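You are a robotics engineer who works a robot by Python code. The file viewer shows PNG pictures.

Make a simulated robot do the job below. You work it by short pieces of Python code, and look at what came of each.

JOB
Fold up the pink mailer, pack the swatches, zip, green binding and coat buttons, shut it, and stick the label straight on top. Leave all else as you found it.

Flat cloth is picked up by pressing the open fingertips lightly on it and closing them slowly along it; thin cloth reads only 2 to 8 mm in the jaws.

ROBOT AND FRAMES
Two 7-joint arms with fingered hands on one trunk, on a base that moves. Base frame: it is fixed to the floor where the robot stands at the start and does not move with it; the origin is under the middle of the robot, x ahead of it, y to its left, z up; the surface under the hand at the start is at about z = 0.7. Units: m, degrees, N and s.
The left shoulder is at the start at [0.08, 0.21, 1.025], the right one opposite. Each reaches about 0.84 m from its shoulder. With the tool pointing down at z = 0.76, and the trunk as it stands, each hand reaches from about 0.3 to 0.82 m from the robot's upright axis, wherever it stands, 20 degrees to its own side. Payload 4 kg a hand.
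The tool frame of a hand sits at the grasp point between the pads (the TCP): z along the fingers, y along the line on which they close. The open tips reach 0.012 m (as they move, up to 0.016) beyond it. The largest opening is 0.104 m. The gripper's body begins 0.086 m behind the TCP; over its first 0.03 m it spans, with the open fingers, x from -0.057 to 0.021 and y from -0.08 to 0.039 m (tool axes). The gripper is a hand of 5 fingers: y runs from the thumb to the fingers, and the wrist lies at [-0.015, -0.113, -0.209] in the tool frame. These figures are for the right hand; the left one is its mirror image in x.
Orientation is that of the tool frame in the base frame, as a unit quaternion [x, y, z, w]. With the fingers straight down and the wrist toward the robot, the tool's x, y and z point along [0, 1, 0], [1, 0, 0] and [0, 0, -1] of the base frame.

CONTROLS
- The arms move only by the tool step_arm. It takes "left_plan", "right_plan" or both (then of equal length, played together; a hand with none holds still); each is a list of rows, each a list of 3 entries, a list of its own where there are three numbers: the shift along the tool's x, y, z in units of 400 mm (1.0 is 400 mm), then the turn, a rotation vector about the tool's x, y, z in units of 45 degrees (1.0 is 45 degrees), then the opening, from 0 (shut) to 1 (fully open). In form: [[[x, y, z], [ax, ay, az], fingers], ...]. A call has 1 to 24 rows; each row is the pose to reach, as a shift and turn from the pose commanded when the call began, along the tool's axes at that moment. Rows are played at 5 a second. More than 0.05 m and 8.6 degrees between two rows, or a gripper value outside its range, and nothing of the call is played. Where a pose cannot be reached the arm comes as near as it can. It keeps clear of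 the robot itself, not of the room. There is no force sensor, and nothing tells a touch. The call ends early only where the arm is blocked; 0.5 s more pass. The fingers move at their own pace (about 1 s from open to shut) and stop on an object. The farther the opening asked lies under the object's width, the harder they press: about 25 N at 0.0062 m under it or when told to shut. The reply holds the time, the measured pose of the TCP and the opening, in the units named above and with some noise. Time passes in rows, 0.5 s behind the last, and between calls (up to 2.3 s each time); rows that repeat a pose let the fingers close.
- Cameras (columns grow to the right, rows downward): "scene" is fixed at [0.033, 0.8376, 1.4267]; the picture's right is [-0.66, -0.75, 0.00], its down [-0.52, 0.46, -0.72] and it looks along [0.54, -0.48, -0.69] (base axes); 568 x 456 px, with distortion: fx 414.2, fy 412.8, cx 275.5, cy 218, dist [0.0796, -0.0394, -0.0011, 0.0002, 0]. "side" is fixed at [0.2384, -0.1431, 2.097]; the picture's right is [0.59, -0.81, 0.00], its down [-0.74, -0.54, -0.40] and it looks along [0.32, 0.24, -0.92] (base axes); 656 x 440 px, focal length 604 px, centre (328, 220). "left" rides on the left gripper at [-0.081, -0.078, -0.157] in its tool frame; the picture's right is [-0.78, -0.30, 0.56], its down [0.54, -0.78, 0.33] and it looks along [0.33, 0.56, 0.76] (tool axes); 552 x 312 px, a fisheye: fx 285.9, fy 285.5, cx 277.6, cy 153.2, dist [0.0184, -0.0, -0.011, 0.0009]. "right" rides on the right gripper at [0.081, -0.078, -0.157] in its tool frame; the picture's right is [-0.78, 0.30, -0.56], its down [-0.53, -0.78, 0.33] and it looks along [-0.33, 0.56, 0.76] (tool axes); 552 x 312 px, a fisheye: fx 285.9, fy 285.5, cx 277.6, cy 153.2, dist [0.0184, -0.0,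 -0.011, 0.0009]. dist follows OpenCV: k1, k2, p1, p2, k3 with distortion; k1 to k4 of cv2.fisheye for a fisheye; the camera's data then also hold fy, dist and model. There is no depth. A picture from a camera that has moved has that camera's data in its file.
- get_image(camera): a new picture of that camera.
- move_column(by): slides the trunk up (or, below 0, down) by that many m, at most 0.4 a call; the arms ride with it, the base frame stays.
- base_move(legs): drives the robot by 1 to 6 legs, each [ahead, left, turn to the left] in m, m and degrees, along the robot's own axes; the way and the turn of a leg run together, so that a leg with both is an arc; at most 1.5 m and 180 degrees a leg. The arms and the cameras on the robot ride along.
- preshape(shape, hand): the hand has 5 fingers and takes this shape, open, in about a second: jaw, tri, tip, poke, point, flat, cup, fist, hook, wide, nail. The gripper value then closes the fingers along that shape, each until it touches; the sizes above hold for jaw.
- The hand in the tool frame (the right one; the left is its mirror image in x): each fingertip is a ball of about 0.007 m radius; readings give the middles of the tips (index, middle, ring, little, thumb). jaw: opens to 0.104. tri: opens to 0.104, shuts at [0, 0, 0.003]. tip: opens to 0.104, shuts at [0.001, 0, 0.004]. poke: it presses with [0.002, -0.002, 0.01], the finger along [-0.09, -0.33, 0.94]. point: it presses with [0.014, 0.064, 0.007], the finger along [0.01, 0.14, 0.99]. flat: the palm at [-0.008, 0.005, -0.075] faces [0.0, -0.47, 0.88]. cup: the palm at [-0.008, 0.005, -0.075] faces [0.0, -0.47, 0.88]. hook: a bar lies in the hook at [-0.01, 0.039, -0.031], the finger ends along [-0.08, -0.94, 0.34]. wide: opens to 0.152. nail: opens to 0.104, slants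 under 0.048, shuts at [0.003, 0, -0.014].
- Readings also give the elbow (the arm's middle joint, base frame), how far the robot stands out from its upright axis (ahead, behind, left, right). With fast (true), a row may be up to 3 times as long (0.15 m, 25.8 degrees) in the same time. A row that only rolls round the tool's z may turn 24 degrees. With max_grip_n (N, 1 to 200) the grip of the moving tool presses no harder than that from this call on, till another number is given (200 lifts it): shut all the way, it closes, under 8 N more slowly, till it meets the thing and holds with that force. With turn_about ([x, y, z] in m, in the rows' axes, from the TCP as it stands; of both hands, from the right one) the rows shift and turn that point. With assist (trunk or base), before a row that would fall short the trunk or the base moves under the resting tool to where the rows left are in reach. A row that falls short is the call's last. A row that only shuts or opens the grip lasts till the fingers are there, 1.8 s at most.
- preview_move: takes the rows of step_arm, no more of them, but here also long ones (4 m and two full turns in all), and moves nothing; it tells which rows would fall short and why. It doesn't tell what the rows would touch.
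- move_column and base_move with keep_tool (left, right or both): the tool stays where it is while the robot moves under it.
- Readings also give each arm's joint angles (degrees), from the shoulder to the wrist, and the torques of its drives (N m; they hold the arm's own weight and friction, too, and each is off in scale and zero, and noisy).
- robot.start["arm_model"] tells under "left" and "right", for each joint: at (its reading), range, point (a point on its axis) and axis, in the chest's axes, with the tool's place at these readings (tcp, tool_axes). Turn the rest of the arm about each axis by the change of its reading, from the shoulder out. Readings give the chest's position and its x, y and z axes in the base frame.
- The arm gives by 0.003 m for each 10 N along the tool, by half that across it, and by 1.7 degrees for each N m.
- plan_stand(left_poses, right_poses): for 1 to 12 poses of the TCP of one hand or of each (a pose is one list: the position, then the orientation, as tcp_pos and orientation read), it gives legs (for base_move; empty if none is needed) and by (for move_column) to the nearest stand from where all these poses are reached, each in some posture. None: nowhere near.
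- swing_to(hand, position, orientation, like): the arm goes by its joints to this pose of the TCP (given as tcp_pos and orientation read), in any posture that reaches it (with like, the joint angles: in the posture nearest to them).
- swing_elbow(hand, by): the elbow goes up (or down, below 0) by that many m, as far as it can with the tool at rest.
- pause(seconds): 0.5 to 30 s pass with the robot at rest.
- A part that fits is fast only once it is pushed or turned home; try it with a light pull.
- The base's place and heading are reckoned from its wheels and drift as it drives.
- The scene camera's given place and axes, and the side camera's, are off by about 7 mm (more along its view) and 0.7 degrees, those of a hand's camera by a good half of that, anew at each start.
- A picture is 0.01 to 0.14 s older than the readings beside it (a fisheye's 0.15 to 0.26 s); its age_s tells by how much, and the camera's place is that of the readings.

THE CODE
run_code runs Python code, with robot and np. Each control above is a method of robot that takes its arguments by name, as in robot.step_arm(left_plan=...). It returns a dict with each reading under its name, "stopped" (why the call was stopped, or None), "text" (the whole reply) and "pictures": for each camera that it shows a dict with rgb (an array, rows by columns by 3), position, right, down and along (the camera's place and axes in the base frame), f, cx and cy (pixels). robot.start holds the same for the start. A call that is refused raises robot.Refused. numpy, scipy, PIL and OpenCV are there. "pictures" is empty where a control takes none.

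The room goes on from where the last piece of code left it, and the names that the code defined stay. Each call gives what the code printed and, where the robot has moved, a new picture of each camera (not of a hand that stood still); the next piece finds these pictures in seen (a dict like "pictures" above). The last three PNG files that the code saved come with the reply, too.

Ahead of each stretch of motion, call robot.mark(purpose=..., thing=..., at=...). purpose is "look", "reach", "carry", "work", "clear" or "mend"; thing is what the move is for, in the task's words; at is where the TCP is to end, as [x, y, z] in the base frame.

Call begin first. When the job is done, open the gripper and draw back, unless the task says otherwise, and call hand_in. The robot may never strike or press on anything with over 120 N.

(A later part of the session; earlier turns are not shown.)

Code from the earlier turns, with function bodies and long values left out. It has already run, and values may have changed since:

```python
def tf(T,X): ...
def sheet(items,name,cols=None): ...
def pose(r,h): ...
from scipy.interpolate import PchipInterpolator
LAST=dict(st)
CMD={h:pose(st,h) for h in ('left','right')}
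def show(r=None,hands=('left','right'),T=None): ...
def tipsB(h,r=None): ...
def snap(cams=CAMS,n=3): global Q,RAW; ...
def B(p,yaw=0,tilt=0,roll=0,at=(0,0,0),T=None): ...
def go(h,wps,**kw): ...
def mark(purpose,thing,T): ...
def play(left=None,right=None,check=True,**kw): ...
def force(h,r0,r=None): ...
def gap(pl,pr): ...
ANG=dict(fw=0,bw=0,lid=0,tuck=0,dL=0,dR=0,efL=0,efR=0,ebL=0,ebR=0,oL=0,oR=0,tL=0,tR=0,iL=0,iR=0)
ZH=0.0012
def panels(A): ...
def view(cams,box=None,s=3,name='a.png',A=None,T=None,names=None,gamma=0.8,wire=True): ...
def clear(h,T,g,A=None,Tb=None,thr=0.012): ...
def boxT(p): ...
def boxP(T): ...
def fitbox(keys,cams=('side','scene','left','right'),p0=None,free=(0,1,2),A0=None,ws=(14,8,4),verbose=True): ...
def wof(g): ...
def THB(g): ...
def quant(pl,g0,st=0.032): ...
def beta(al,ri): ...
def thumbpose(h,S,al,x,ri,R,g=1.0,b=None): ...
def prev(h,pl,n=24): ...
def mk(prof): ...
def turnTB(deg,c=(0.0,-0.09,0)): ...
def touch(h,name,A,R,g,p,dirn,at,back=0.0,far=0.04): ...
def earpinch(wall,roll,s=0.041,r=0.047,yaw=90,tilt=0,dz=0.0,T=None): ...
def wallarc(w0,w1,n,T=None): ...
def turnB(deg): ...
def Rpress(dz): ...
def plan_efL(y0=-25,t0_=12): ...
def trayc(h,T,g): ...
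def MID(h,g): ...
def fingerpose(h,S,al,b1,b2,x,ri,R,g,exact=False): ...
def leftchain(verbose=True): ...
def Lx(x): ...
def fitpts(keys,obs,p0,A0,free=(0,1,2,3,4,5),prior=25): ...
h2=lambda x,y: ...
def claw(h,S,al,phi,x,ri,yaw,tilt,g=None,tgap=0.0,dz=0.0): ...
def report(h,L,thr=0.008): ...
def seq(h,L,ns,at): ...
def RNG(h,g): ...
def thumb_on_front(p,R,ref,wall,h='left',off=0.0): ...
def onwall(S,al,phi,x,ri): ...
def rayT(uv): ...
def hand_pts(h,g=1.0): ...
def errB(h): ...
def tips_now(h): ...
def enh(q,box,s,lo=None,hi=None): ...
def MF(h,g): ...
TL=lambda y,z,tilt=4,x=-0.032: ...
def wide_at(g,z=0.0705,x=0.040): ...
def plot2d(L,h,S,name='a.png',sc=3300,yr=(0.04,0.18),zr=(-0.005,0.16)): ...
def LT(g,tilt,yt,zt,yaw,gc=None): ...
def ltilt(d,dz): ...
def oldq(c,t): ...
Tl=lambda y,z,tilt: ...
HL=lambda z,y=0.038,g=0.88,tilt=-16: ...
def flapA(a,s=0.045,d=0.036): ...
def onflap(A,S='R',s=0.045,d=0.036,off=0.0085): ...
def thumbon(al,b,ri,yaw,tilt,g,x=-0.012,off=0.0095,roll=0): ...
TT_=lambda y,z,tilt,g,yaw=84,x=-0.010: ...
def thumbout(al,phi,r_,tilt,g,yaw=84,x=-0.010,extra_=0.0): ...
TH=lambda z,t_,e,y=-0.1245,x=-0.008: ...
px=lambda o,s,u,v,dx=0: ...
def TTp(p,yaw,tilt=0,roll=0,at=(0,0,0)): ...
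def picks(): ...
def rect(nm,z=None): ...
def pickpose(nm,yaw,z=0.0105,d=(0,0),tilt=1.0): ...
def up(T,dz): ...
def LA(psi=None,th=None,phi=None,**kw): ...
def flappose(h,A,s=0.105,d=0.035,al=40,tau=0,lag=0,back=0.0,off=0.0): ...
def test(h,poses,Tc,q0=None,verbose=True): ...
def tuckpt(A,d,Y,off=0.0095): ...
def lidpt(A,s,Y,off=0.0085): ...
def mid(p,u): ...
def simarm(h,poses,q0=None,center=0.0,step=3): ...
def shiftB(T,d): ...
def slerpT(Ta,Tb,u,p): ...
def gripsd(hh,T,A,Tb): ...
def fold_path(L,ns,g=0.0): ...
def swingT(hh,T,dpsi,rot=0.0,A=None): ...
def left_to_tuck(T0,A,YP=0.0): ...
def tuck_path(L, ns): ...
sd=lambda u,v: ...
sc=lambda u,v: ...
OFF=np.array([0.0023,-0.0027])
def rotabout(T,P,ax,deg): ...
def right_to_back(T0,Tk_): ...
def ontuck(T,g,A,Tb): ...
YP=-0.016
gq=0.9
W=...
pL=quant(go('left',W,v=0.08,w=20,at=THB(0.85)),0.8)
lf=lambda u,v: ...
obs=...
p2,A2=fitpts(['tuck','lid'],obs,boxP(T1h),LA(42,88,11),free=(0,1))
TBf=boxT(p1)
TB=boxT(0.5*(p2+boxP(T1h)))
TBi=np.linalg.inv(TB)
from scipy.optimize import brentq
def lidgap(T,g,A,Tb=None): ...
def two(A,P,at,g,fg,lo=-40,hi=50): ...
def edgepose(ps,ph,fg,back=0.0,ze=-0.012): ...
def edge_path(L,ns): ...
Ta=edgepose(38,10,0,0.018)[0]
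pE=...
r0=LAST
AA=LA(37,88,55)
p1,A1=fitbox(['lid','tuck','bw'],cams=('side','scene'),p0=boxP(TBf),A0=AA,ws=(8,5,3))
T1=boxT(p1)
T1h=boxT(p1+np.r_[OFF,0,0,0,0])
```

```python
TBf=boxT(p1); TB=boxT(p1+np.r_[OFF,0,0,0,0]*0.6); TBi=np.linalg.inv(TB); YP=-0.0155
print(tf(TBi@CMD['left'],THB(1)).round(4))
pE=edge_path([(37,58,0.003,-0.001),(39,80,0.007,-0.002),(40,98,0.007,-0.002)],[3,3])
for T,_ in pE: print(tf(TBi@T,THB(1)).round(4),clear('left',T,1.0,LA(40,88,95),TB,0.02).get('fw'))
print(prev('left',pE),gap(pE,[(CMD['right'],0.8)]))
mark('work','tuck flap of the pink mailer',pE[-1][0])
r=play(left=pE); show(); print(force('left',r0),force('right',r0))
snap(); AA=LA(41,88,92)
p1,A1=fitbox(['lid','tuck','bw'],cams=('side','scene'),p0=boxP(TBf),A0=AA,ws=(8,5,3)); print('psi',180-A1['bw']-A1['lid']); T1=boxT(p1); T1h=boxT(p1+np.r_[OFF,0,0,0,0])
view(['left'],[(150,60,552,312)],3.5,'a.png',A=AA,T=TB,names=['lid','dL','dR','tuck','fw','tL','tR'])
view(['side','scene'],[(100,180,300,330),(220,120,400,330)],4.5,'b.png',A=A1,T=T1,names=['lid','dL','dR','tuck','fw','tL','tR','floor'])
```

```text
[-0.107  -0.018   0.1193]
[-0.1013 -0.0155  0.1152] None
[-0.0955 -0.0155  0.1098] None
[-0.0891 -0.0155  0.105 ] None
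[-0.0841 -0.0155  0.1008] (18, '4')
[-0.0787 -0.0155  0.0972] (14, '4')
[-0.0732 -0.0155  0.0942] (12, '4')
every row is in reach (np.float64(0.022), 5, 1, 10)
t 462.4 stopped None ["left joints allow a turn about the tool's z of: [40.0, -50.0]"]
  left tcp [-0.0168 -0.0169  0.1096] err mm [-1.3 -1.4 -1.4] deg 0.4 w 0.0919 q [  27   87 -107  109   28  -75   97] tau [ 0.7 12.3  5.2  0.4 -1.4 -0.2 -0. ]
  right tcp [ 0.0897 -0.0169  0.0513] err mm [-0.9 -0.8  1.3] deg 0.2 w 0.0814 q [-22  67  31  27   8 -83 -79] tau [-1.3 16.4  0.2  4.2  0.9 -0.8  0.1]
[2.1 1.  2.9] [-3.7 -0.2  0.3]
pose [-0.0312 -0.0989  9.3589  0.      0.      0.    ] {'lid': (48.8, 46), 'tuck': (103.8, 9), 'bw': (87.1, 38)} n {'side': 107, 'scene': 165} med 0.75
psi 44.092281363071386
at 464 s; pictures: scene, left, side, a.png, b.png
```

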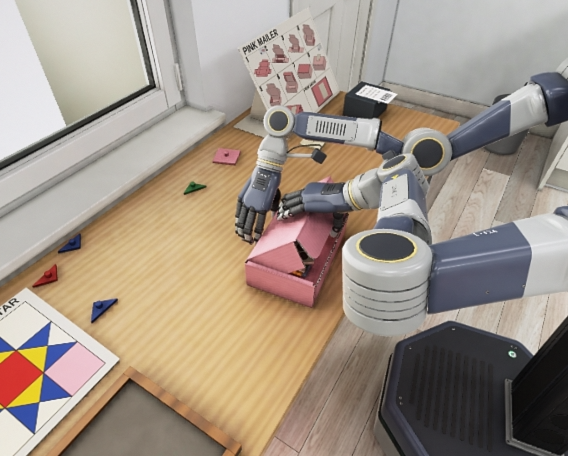

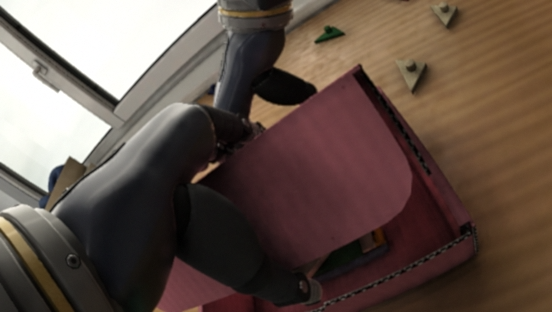

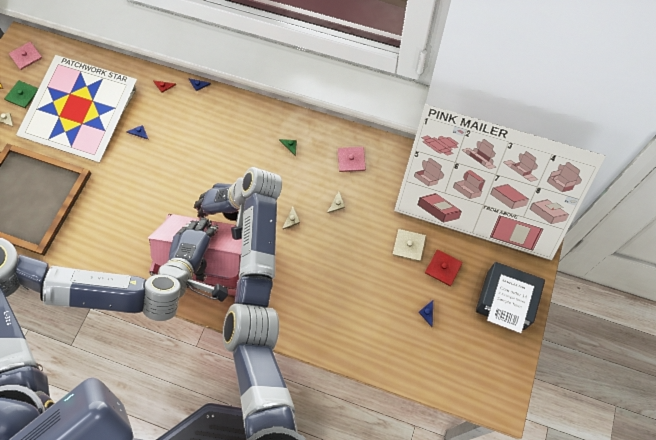

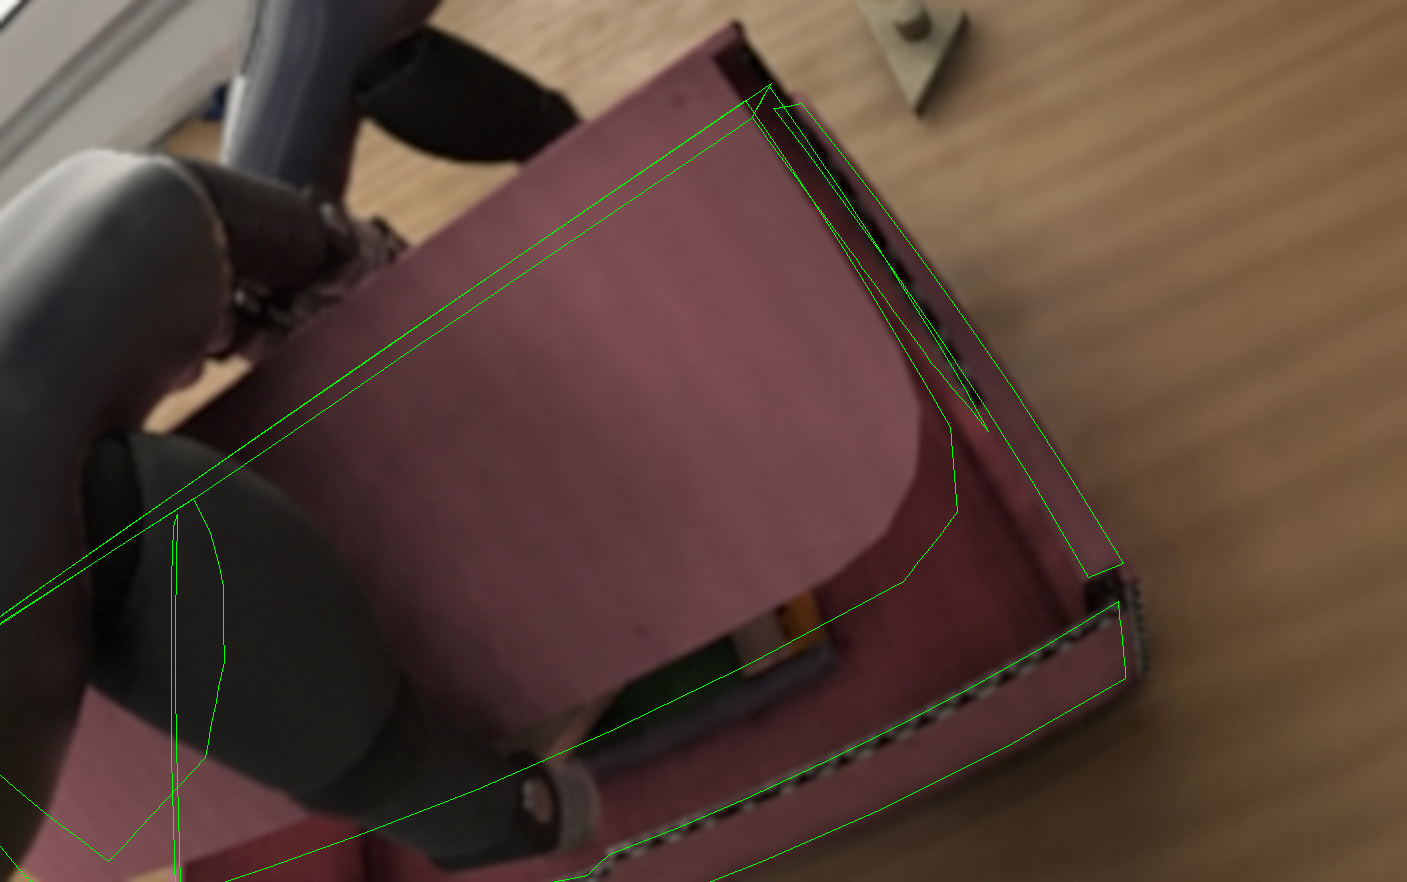

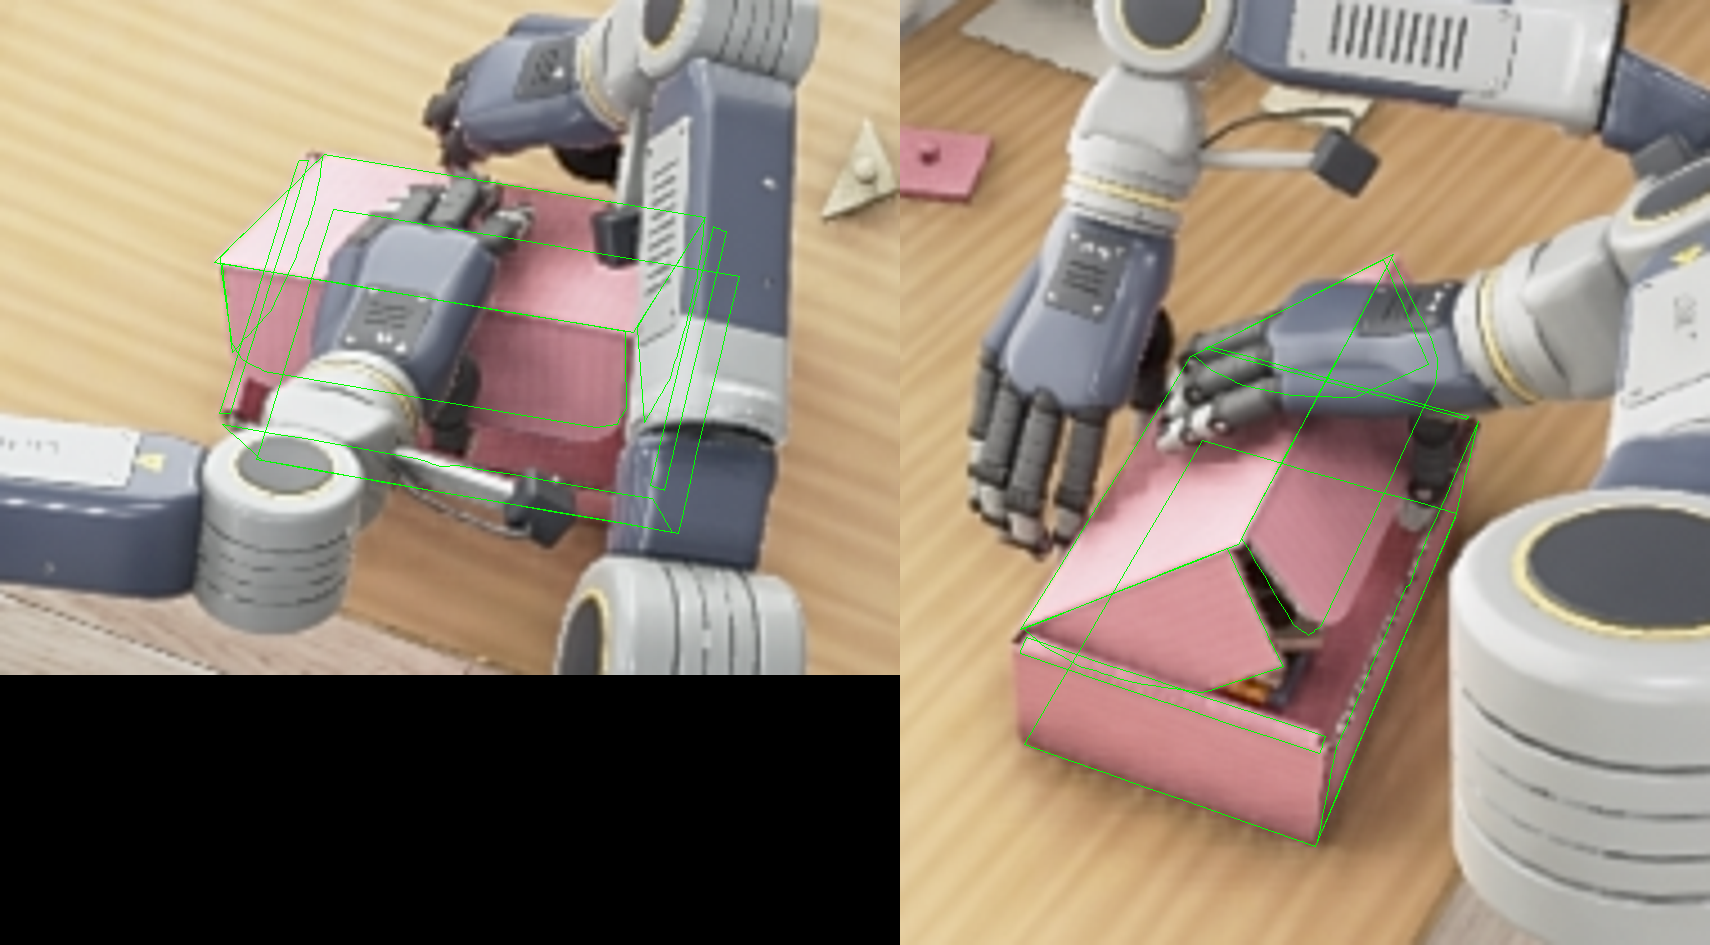

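```python
print([k for k in LAST if 'left' in k])
k=[k for k in LAST if 'left' in k and 'tip' in k][0]
tp=np.array(LAST[k]); print(tf(np.linalg.inv(pose(LAST,'left')),tp).round(4)); print(tf(TBi,tp).round(4))
lf=lambda u,v:(150+u/3.5-0.5,60+v/3.5-0.5)
obs=[('left','tuck',3,4,lf(560,720)),('left','tuck',3,4,lf(680,657)),('left','tuck',3,4,lf(780,605)),('left','fw',1,2,lf(700,812)),('left','fw',1,2,lf(900,722)),('left','fw',1,2,lf(1050,645)),('left','lid',1,None,lf(735,25)),('left','lid',1,2,lf(500,178)),('left','lid',1,2,lf(300,330))]
p2,A2=fitpts(['tuck','lid'],obs,boxP(T1h),LA(44,88,100),free=(0,1)); print(180-A2['bw']-A2['lid'])
```

```text
['left_tcp_pos', 'left_orientation', 'left_grip_width', 'left_shape', 'left_fingertips', 'left_joint angles', 'left_joint torques', 'left_elbow', "left joints allow a turn about the tool's z of", 'trunk travel left (down, up)']
[[-0.0653 -0.7335  0.6478]
 [-0.0726 -0.7191  0.6514]
 [-0.0808 -0.7044  0.6578]
 [-0.0882 -0.6956  0.6796]
 [-0.1726 -0.7771  0.6384]]
[[-0.5703 -0.0776 -0.6978]
 [-0.5555 -0.085  -0.6978]
 [-0.5397 -0.0933 -0.7005]
 [-0.5259 -0.1006 -0.7195]
 [-0.6153 -0.1847 -0.6997]]
[-0.0274 -0.1028  9.3589  0.      0.      0.    ] {'tuck': 87.8, 'lid': 48.6} [-1.1  0.4  0.5  0.8  0.2 -0.9 -0.6 -0.9  1.6 -0.2]
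44.44784438502964
at 464 s; pictures: none, as the robot has not moved
```

```python
print(tp.round(4)); print(tipsB('left')); print(tipsB('right'))
sheet([enh(Q['scene'],(270,190,370,290),9),enh(Q['left'],(230,180,420,312),5)],'a.png')
```

```text
[[-0.0063  0.0592  0.0029]
 [ 0.0102  0.0591  0.0029]
 [ 0.028   0.0586  0.0002]
 [ 0.0437  0.0581 -0.0188]
 [ 0.0004 -0.0568  0.001 ]]
[[ 0.0413 -0.0235  0.1212]
 [ 0.0412 -0.007   0.1212]
 [ 0.0402  0.0108  0.1238]
 [ 0.0351  0.0265  0.1421]
 [-0.0717 -0.0163  0.0947]]
[[ 0.086   0.0315  0.0468]
 [ 0.1041  0.0315  0.0477]
 [ 0.1199  0.0305  0.0513]
 [ 0.1354  0.031   0.0664]
 [ 0.0866 -0.0667  0.0487]]
at 464 s; pictures: a.png
```

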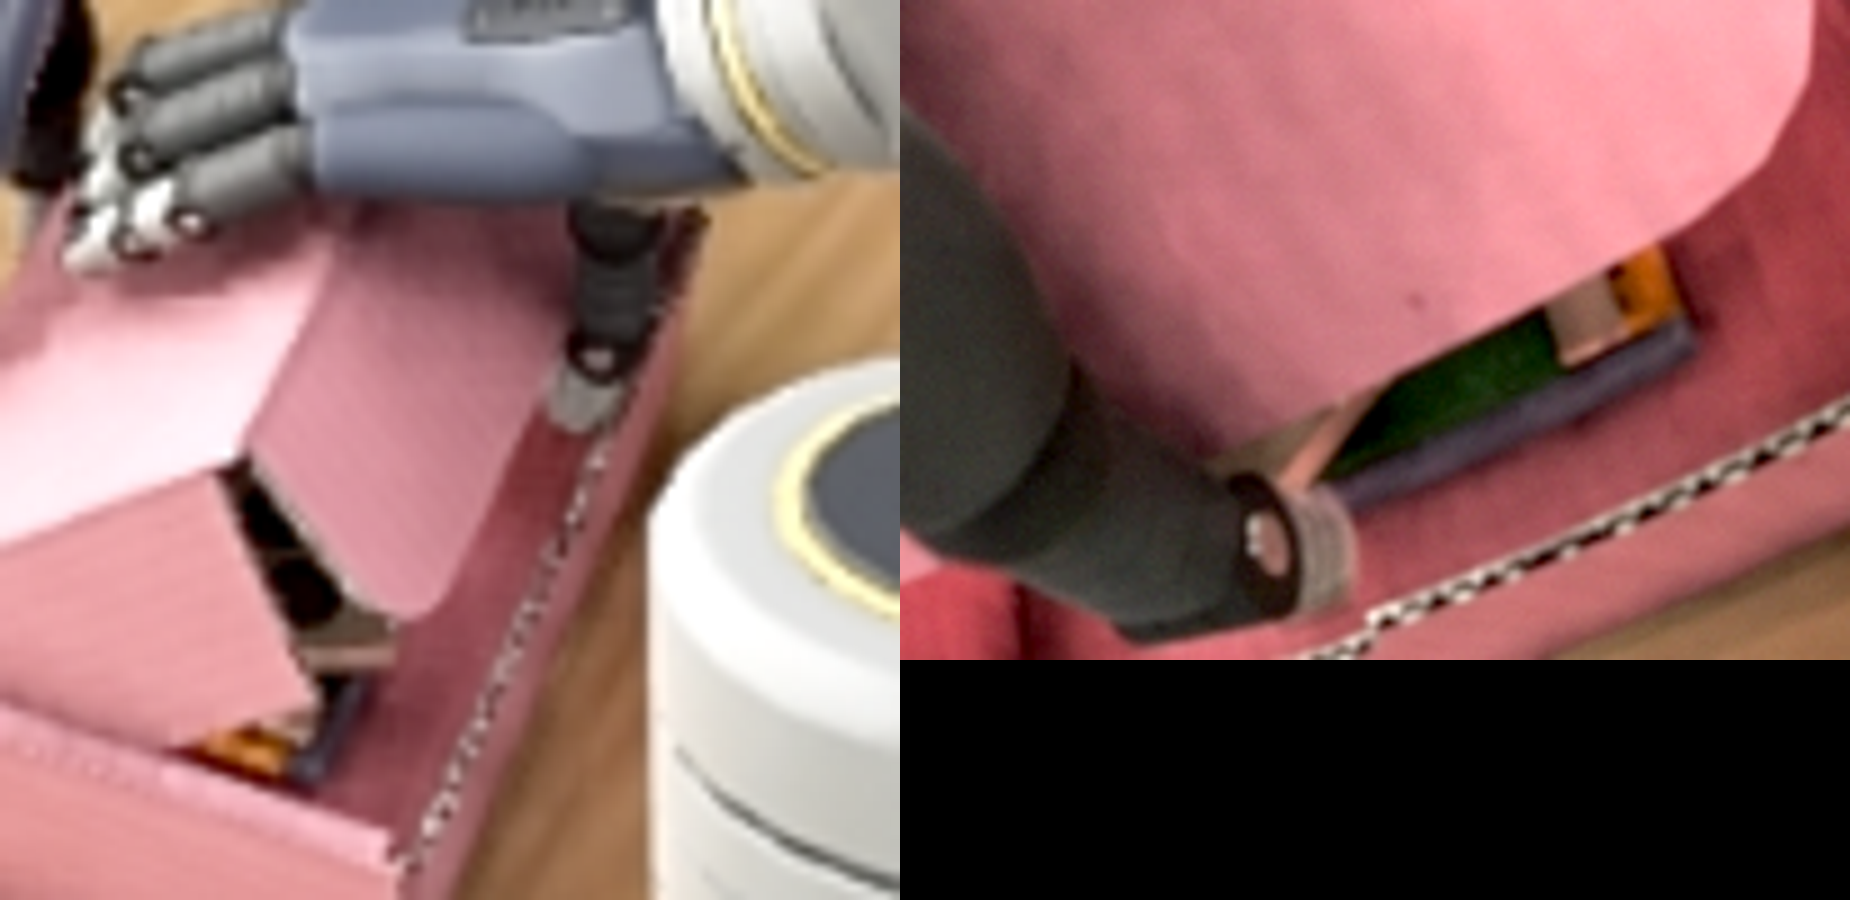

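```python
TBf=boxT(p1); TB=boxT([-0.0285,-0.1022,9.4,0,0,0]); TBi=np.linalg.inv(TB); ANG.update(LA(44.4,88,90))
def ballpose(ps,X,Z,g,fg,ph=50): return two(LA(ps,88,ph),np.array([X,YP,Z]),THB(g),g,fg)
def facepose(ps,ph,d,gp,g,fg):
    A=LA(ps,88,ph); return two(A,tuckpt(A,d,YP,0.009+gp),THB(g),g,fg)
YP=-0.016
K=[(ballpose(42,-0.100,0.112,1.0,0.001),1.0,LA(42,88,62)),(ballpose(40,-0.121,0.142,1.0,0.001),1.0,LA(40,88,47)),(ballpose(38.5,-0.117,0.166,0.85,0.001),0.85,LA(38.5,88,47)),(ballpose(37.5,-0.097,0.172,0.6,0.001),0.6,LA(37.5,88,47)),
 (facepose(37,45,0.048,0,0.6,0.002),0.6,LA(37,88,45)),(facepose(36,72,0.044,0,0.6,0.003),0.6,LA(36,88,72)),(facepose(33,103,0.038,0,0.6,0.002),0.6,LA(33,88,103)),(facepose(21,101,0.037,0,0.6,0.0),0.6,LA(21,88,101)),(facepose(17,98,0.036,0,0.6,0.0),0.6,LA(17,88,98))]
for (T,t,s_),gg,A in K: print('tilt %.1f s %.3f'%(t,s_),tf(TBi@T,THB(gg)).round(3),clear('left',T,gg,A,TB,0.015),gap([(T,gg)],[(CMD['right'],0.8)])[0],'tip',tuckpt(A,0.0654,0,0).round(4))
print(panels(ANG)['fw'][1][1].round(4))
```

```text
tilt 15.0 s 0.093 [-0.1   -0.016  0.112] {'lid': (1, '1'), 'tuck': (-2, '5-6')} 0.046 tip [-0.0909  0.      0.1462]
tilt 5.6 s 0.113 [-0.121 -0.016  0.142] {'lid': (1, '1'), 'tuck': (13, '4-5')} 0.047 tip [-0.0977  0.      0.1568]
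tilt -3.8 s 0.125 [-0.117 -0.016  0.166] {'lid': (1, '1'), 'tuck': (12, '0-7')} 0.044 tip [-0.0999  0.      0.1522]
tilt -7.8 s 0.131 [-0.097 -0.016  0.172] {'lid': (1, '1'), 'tuck': (8, '1')} 0.042 tip [-0.1012  0.      0.1491]
tilt -6.1 s 0.117 [-0.086 -0.016  0.161] {'lid': (2, '1'), 'tuck': (0, '4')} 0.037 tip [-0.1023  0.      0.1498]
tilt 6.3 s 0.108 [-0.08  -0.016  0.138] {'lid': (3, '1'), 'tuck': (0, '4')} 0.04 tip [-0.0919  0.      0.1184]
tilt 8.3 s 0.085 [-0.065 -0.016  0.118] {'lid': (2, '1'), 'tuck': (0, '4')} 0.038 tip [-0.0657  0.      0.0891]
tilt 17.4 s 0.084 [-0.072 -0.016  0.089] {'fw': (7, '4'), 'lid': (0, '1'), 'tuck': (0, '4')} 0.052 tip [-0.0684  0.      0.0593]
tilt 20.4 s 0.086 [-0.075 -0.016  0.08 ] {'fw': (-2, '4'), 'lid': (0, '1'), 'tuck': (0, '4')} 0.059 tip [-0.0705  0.      0.0496]
[-0.078  -0.1128  0.0736]
at 464 s; pictures: none, as the robot has not moved
```

```python
def ball_path(L,ns):
    L=np.array(L,float); out=[]; N=sum(ns); tk=np.r_[0,np.cumsum(ns)]; F=PchipInterpolator(tk,L)
    for k in range(1,N+1):
        ps,X,Z,gg,fg=F(k); out.append((ballpose(ps,X,Z,min(gg,1.0),fg)[0],float(min(gg,1.0))))
    return out
b0=tf(TBi@CMD['left'],THB(1.0)); print(b0,lidgap(CMD['left'],1.0,ANG))
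pB=ball_path([(44,b0[0],b0[2],1.0,0.002),(42,-0.100,0.112,1.0,0.002),(40,-0.120,0.141,1.0,0.001),(38.5,-0.116,0.165,0.82,0.001),(37.5,-0.098,0.172,0.6,0.001),(37,-0.087,0.165,0.6,0.001)],[2,3,2,2,1])
for T,gg in pB: print(tf(TBi@T,THB(gg)).round(3),round(gg,2))
print(prev('left',pB))
mark('reach','outer face of the tuck flap',pB[-1][0])
r=play(left=pB); show(); print(tipsB('left').round(3))
snap(); AA=LA(37,88,47)
p1,A1=fitbox(['lid','tuck','bw'],cams=('side','scene'),p0=boxP(TBf),A0=AA,ws=(8,5,3)); print('psi',180-A1['bw']-A1['lid']); T1=boxT(p1); T1h=boxT(p1+np.r_[OFF,0,0,0,0])
view(['left'],[(150,60,552,312)],3.5,'a.png',A=AA,T=TB,names=['lid','dL','dR','tuck','fw','tL','tR'])
view(['side','scene'],[(100,180,300,330),(220,120,400,330)],4.5,'b.png',A=A1,T=T1,names=['lid','dL','dR','tuck','fw','tL','tR','floor'])
```

```text
[-0.0728 -0.0159  0.0942] (np.float64(0.002616873588582841), np.float64(0.05987804424858165))
[-0.088 -0.016  0.103] 1.0
[-0.1   -0.016  0.112] 1.0
[-0.109 -0.016  0.121] 1.0
[-0.117 -0.016  0.131] 1.0
[-0.12  -0.016  0.141] 1.0
[-0.119 -0.016  0.154] 0.93
[-0.116 -0.016  0.165] 0.82
[-0.109 -0.016  0.17 ] 0.69
[-0.098 -0.016  0.172] 0.6
[-0.087 -0.016  0.165] 0.6
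every row is in reach
t 468.4 stopped None ["left joints allow a turn about the tool's z of: [160.0, -120.0]"]
  left tcp [-0.048  -0.0162  0.1603] err mm [ 0.  -0.2 -0.5] deg 0.2 w 0.0777 q [ 28  95 -89 101  68 -82  74] tau [ 0.2 11.7  5.1  0.5 -0.9  0.3  0.1]
  right tcp [ 0.0894 -0.0172  0.0496] err mm [-1.6 -1.2 -0.4] deg 0.1 w 0.0821 q [-22  67  31  28   8 -84 -79] tau [-0.5 16.8  0.1  5.   0.8  0.   0. ]
[[-0.006 -0.023  0.148]
 [-0.002 -0.005  0.148]
 [-0.006  0.011  0.153]
 [-0.003  0.026  0.165]
 [-0.091 -0.016  0.165]]
pose [-0.0432 -0.1023  8.6106  0.      0.      0.    ] {'lid': (48.5, 39), 'tuck': (63.3, 12), 'bw': (87.6, 40)} n {'side': 108, 'scene': 188} med 0.67
psi 43.94092908017952
at 469 s; pictures: scene, left, side, a.png, b.png
```

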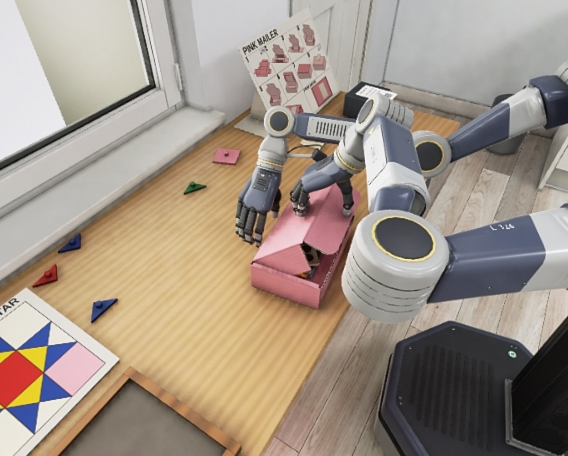

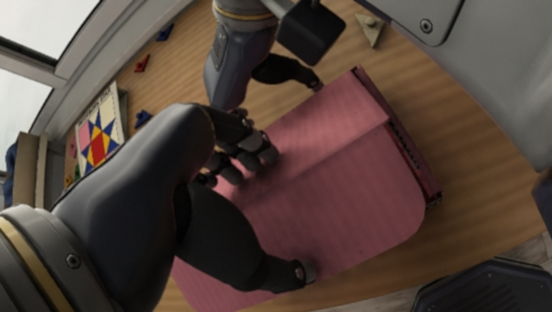

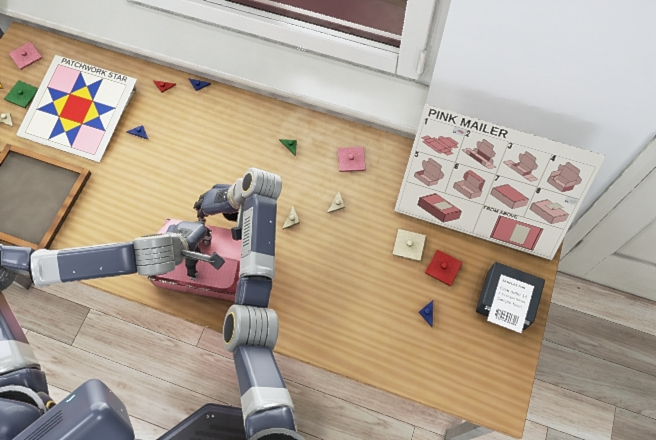

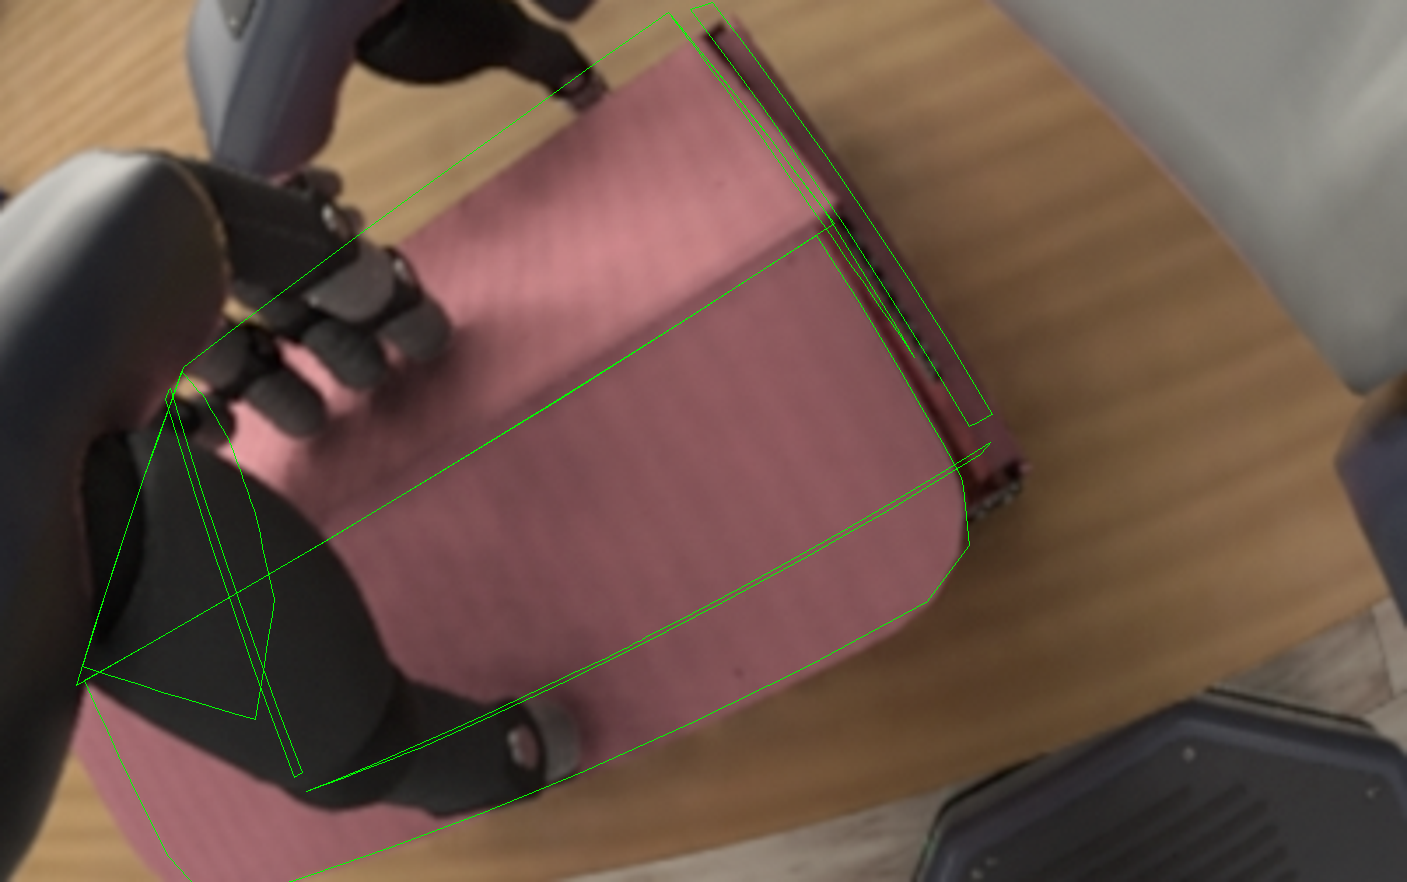

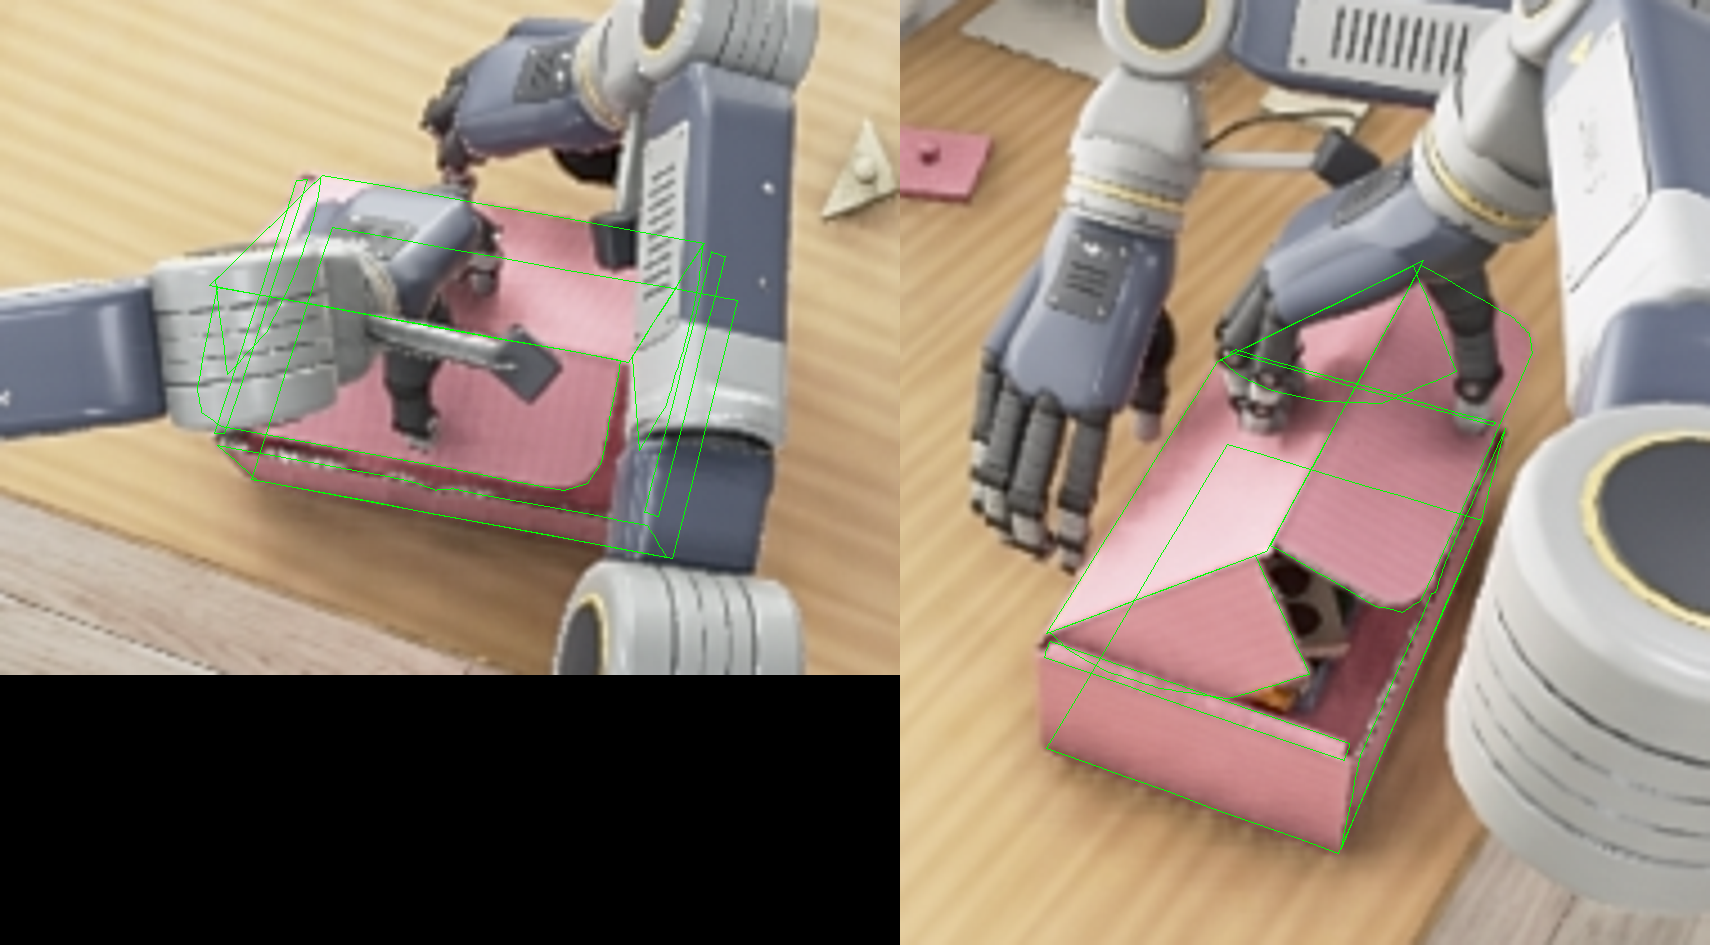

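```python
TBf=boxT(p1); OFF=np.array([0.0028,-0.003])
obs=[('left','tuck',3,4,lf(700,728)),('left','tuck',3,4,lf(850,648)),('left','tuck',0,1,lf(900,360)),('left','lid',1,None,lf(838,205)),('left','lid',0,None,lf(702,42)),('left','lid',3,0,lf(500,180)),('left','fw',1,None,lf(1015,482))]
p2,A2=fitpts(['tuck','lid'],obs,p1+np.r_[OFF,0,0,0,0],LA(44,88,60),free=(0,1)); print(180-A2['bw']-A2['lid'])
TB=boxT(0.5*(p2+p1+np.r_[OFF,0,0,0,0])); TBi=np.linalg.inv(TB); ANG.update(LA(43.5,88,59))
print(boxP(TB).round(4)); tp=tipsB('left'); print(tp.round(4)); print(tipsB('right').round(4))
M=panels(ANG)['tuck'][0]; x=tf(np.linalg.inv(M),tp[4]); print('thumb d,gap',x[0]-0.2895,ZH-x[2]-0.009)
M=panels(ANG)['lid'][0]; x=tf(np.linalg.inv(M),tp[:3]); print('fingers s,gap',x[:,0]-0.145,ZH-x[:,2]-0.0085)
view(['left'],[(150,40,552,312)],3.5,'a.png',names=['lid','dL','dR','tuck','fw','tL','tR'])
```

```text
[-0.0402 -0.1058  8.6106  0.      0.      0.    ] {'tuck': 57.5, 'lid': 49.1} [-1.1  1.   0.6 -0.5  0.3 -1.1 -1.1  1.6  1.3  2.2]
43.937839331053354
[-0.0403 -0.1056  8.6106  0.      0.      0.    ]
[[ 0.0069 -0.0213  0.1484]
 [ 0.0105 -0.0036  0.1483]
 [ 0.0059  0.0125  0.1532]
 [ 0.0088  0.0277  0.1651]
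 [-0.0788 -0.0158  0.1651]]
[[ 0.0974  0.0348  0.0456]
 [ 0.1152  0.0344  0.046 ]
 [ 0.131   0.0336  0.0497]
 [ 0.1465  0.0344  0.0648]
 [ 0.1008 -0.0641  0.0463]]
thumb d,gap 0.051714795348289266 -0.0012096254001924805
fingers s,gap [0.1041 0.1015 0.1082] [-0.0019  0.0005  0.0009]
at 469 s; pictures: a.png
```

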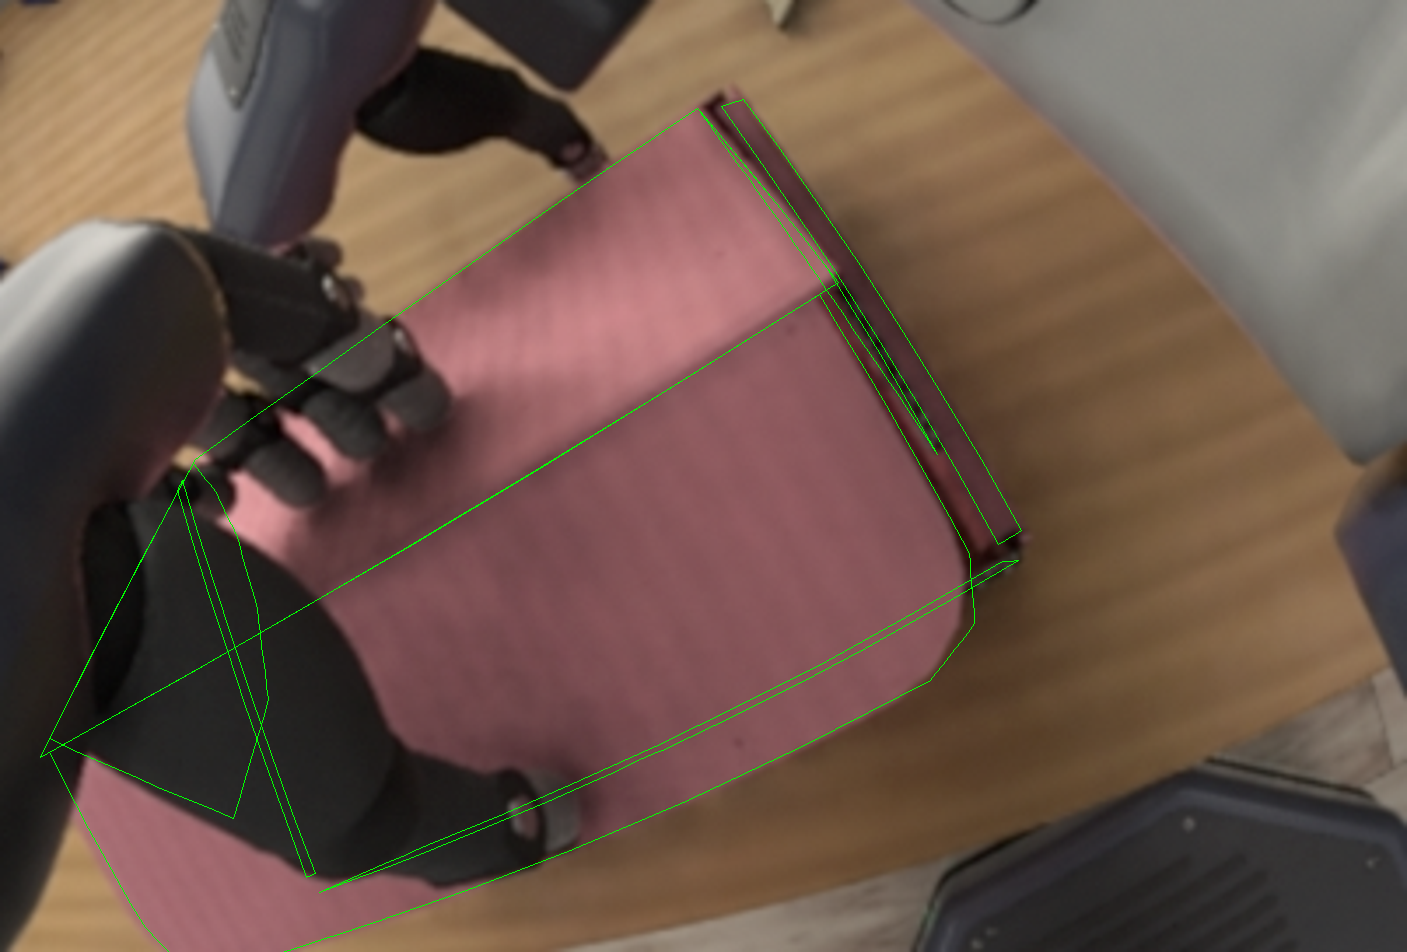

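```python
YP=-0.016; gq=0.72
def face_path(L,ns):
    L=np.array(L,float); out=[]; tk=np.r_[0,np.cumsum(ns)]; F=PchipInterpolator(tk,L)
    for k in range(1,tk[-1]+1):
        ps,ph,d,gp,fg=F(k); out.append((facepose(ps,ph,d,gp,gq,fg)[0],gq))
    return out
pF=face_path([(43.5,59,0.0517,-0.001,0),(41.5,70,0.050,-0.001,0.001),(37,90,0.0475,-0.002,0.003),(32,105,0.0455,-0.002,0.002)],[2,3,3])
Tb2=shiftB(CMD['right'],[-0.0125,0,0.001]); pR=[(shiftB(CMD['right'],[-0.007,0,0.0005]),0.8),(Tb2,0.8)]
pF=[(CMD['left'],gq)]+pF
print(prev('left',pF),gap(pF,pR),[tf(TBi@T,THB(gq)).round(3) for T,_ in pF],clear('left',pF[-1][0],gq,LA(32,88,105),TB,0.015))
mark('work','tuck flap of the pink mailer',pF[-1][0])
r=play(left=pF,right=pR); show(); print(tipsB('left').round(3)); print(force('left',r0),force('right',r0))
snap(); AA=LA(32,88,103)
p1,A1=fitbox(['lid','tuck','bw'],cams=('side','scene'),p0=boxP(TBf),A0=AA,ws=(6,4,3)); print('psi',180-A1['bw']-A1['lid']); T1=boxT(p1); T1h=boxT(p1+np.r_[OFF,0,0,0,0])
view(['left'],[(150,40,552,312)],3.5,'a.png',A=AA,T=TB,names=['lid','dL','dR','tuck','fw','tL','tR'])
view(['side','scene'],[(100,180,300,330),(220,120,400,330)],4.5,'b.png',A=A1,T=T1,names=['lid','dL','dR','tuck','fw','tL','tR','floor'])
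```

```text
every row is in reach (np.float64(0.033), 1, 10, 15) [array([-0.081, -0.016,  0.166]), array([-0.079, -0.016,  0.158]), array([-0.078, -0.016,  0.151]), array([-0.077, -0.016,  0.142]), array([-0.074, -0.016,  0.133]), array([-0.072, -0.016,  0.125]), array([-0.069, -0.016,  0.119]), array([-0.067, -0.016,  0.112]), array([-0.065, -0.016,  0.107])] {'lid': (2, '1'), 'tuck': (-2, '4')}
t 470.9 stopped None ["left joints allow a turn about the tool's z of: [50.0, -70.0]", "right joints allow a turn about the tool's z of: [60.0, -10.0]"]
  left tcp [-0.0211 -0.0167  0.1163] err mm [-1.2 -0.7  0.9] deg 0.7 w 0.077 q [  28   89 -102  110   39  -75   91] tau [ 0.2 11.1  4.8 -0.1 -1.7  0.1  0.1]
  right tcp [ 0.0897 -0.012   0.0532] err mm [-1.2  1.1  2.2] deg 0.2 w 0.0835 q [-24  64  31  35   9 -87 -78] tau [-0.7 16.2 -0.2  4.   0.7 -0.6 -0. ]
[[ 0.023 -0.023  0.118]
 [ 0.024 -0.005  0.119]
 [ 0.024  0.01   0.122]
 [ 0.022  0.026  0.136]
 [-0.071 -0.016  0.107]]
[ 5.7 -0.6 -0.7] [-2.7 -0.7 -0.7]
pose [-0.043  -0.1017  9.5412  0.      0.      0.    ] {'lid': (63.4, 40), 'tuck': (107.8, 6), 'bw': (86.7, 38)} n {'side': 117, 'scene': 159} med 0.71
psi 29.95241363215662
at 472 s; pictures: scene, right, left, side, a.png, b.png
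```

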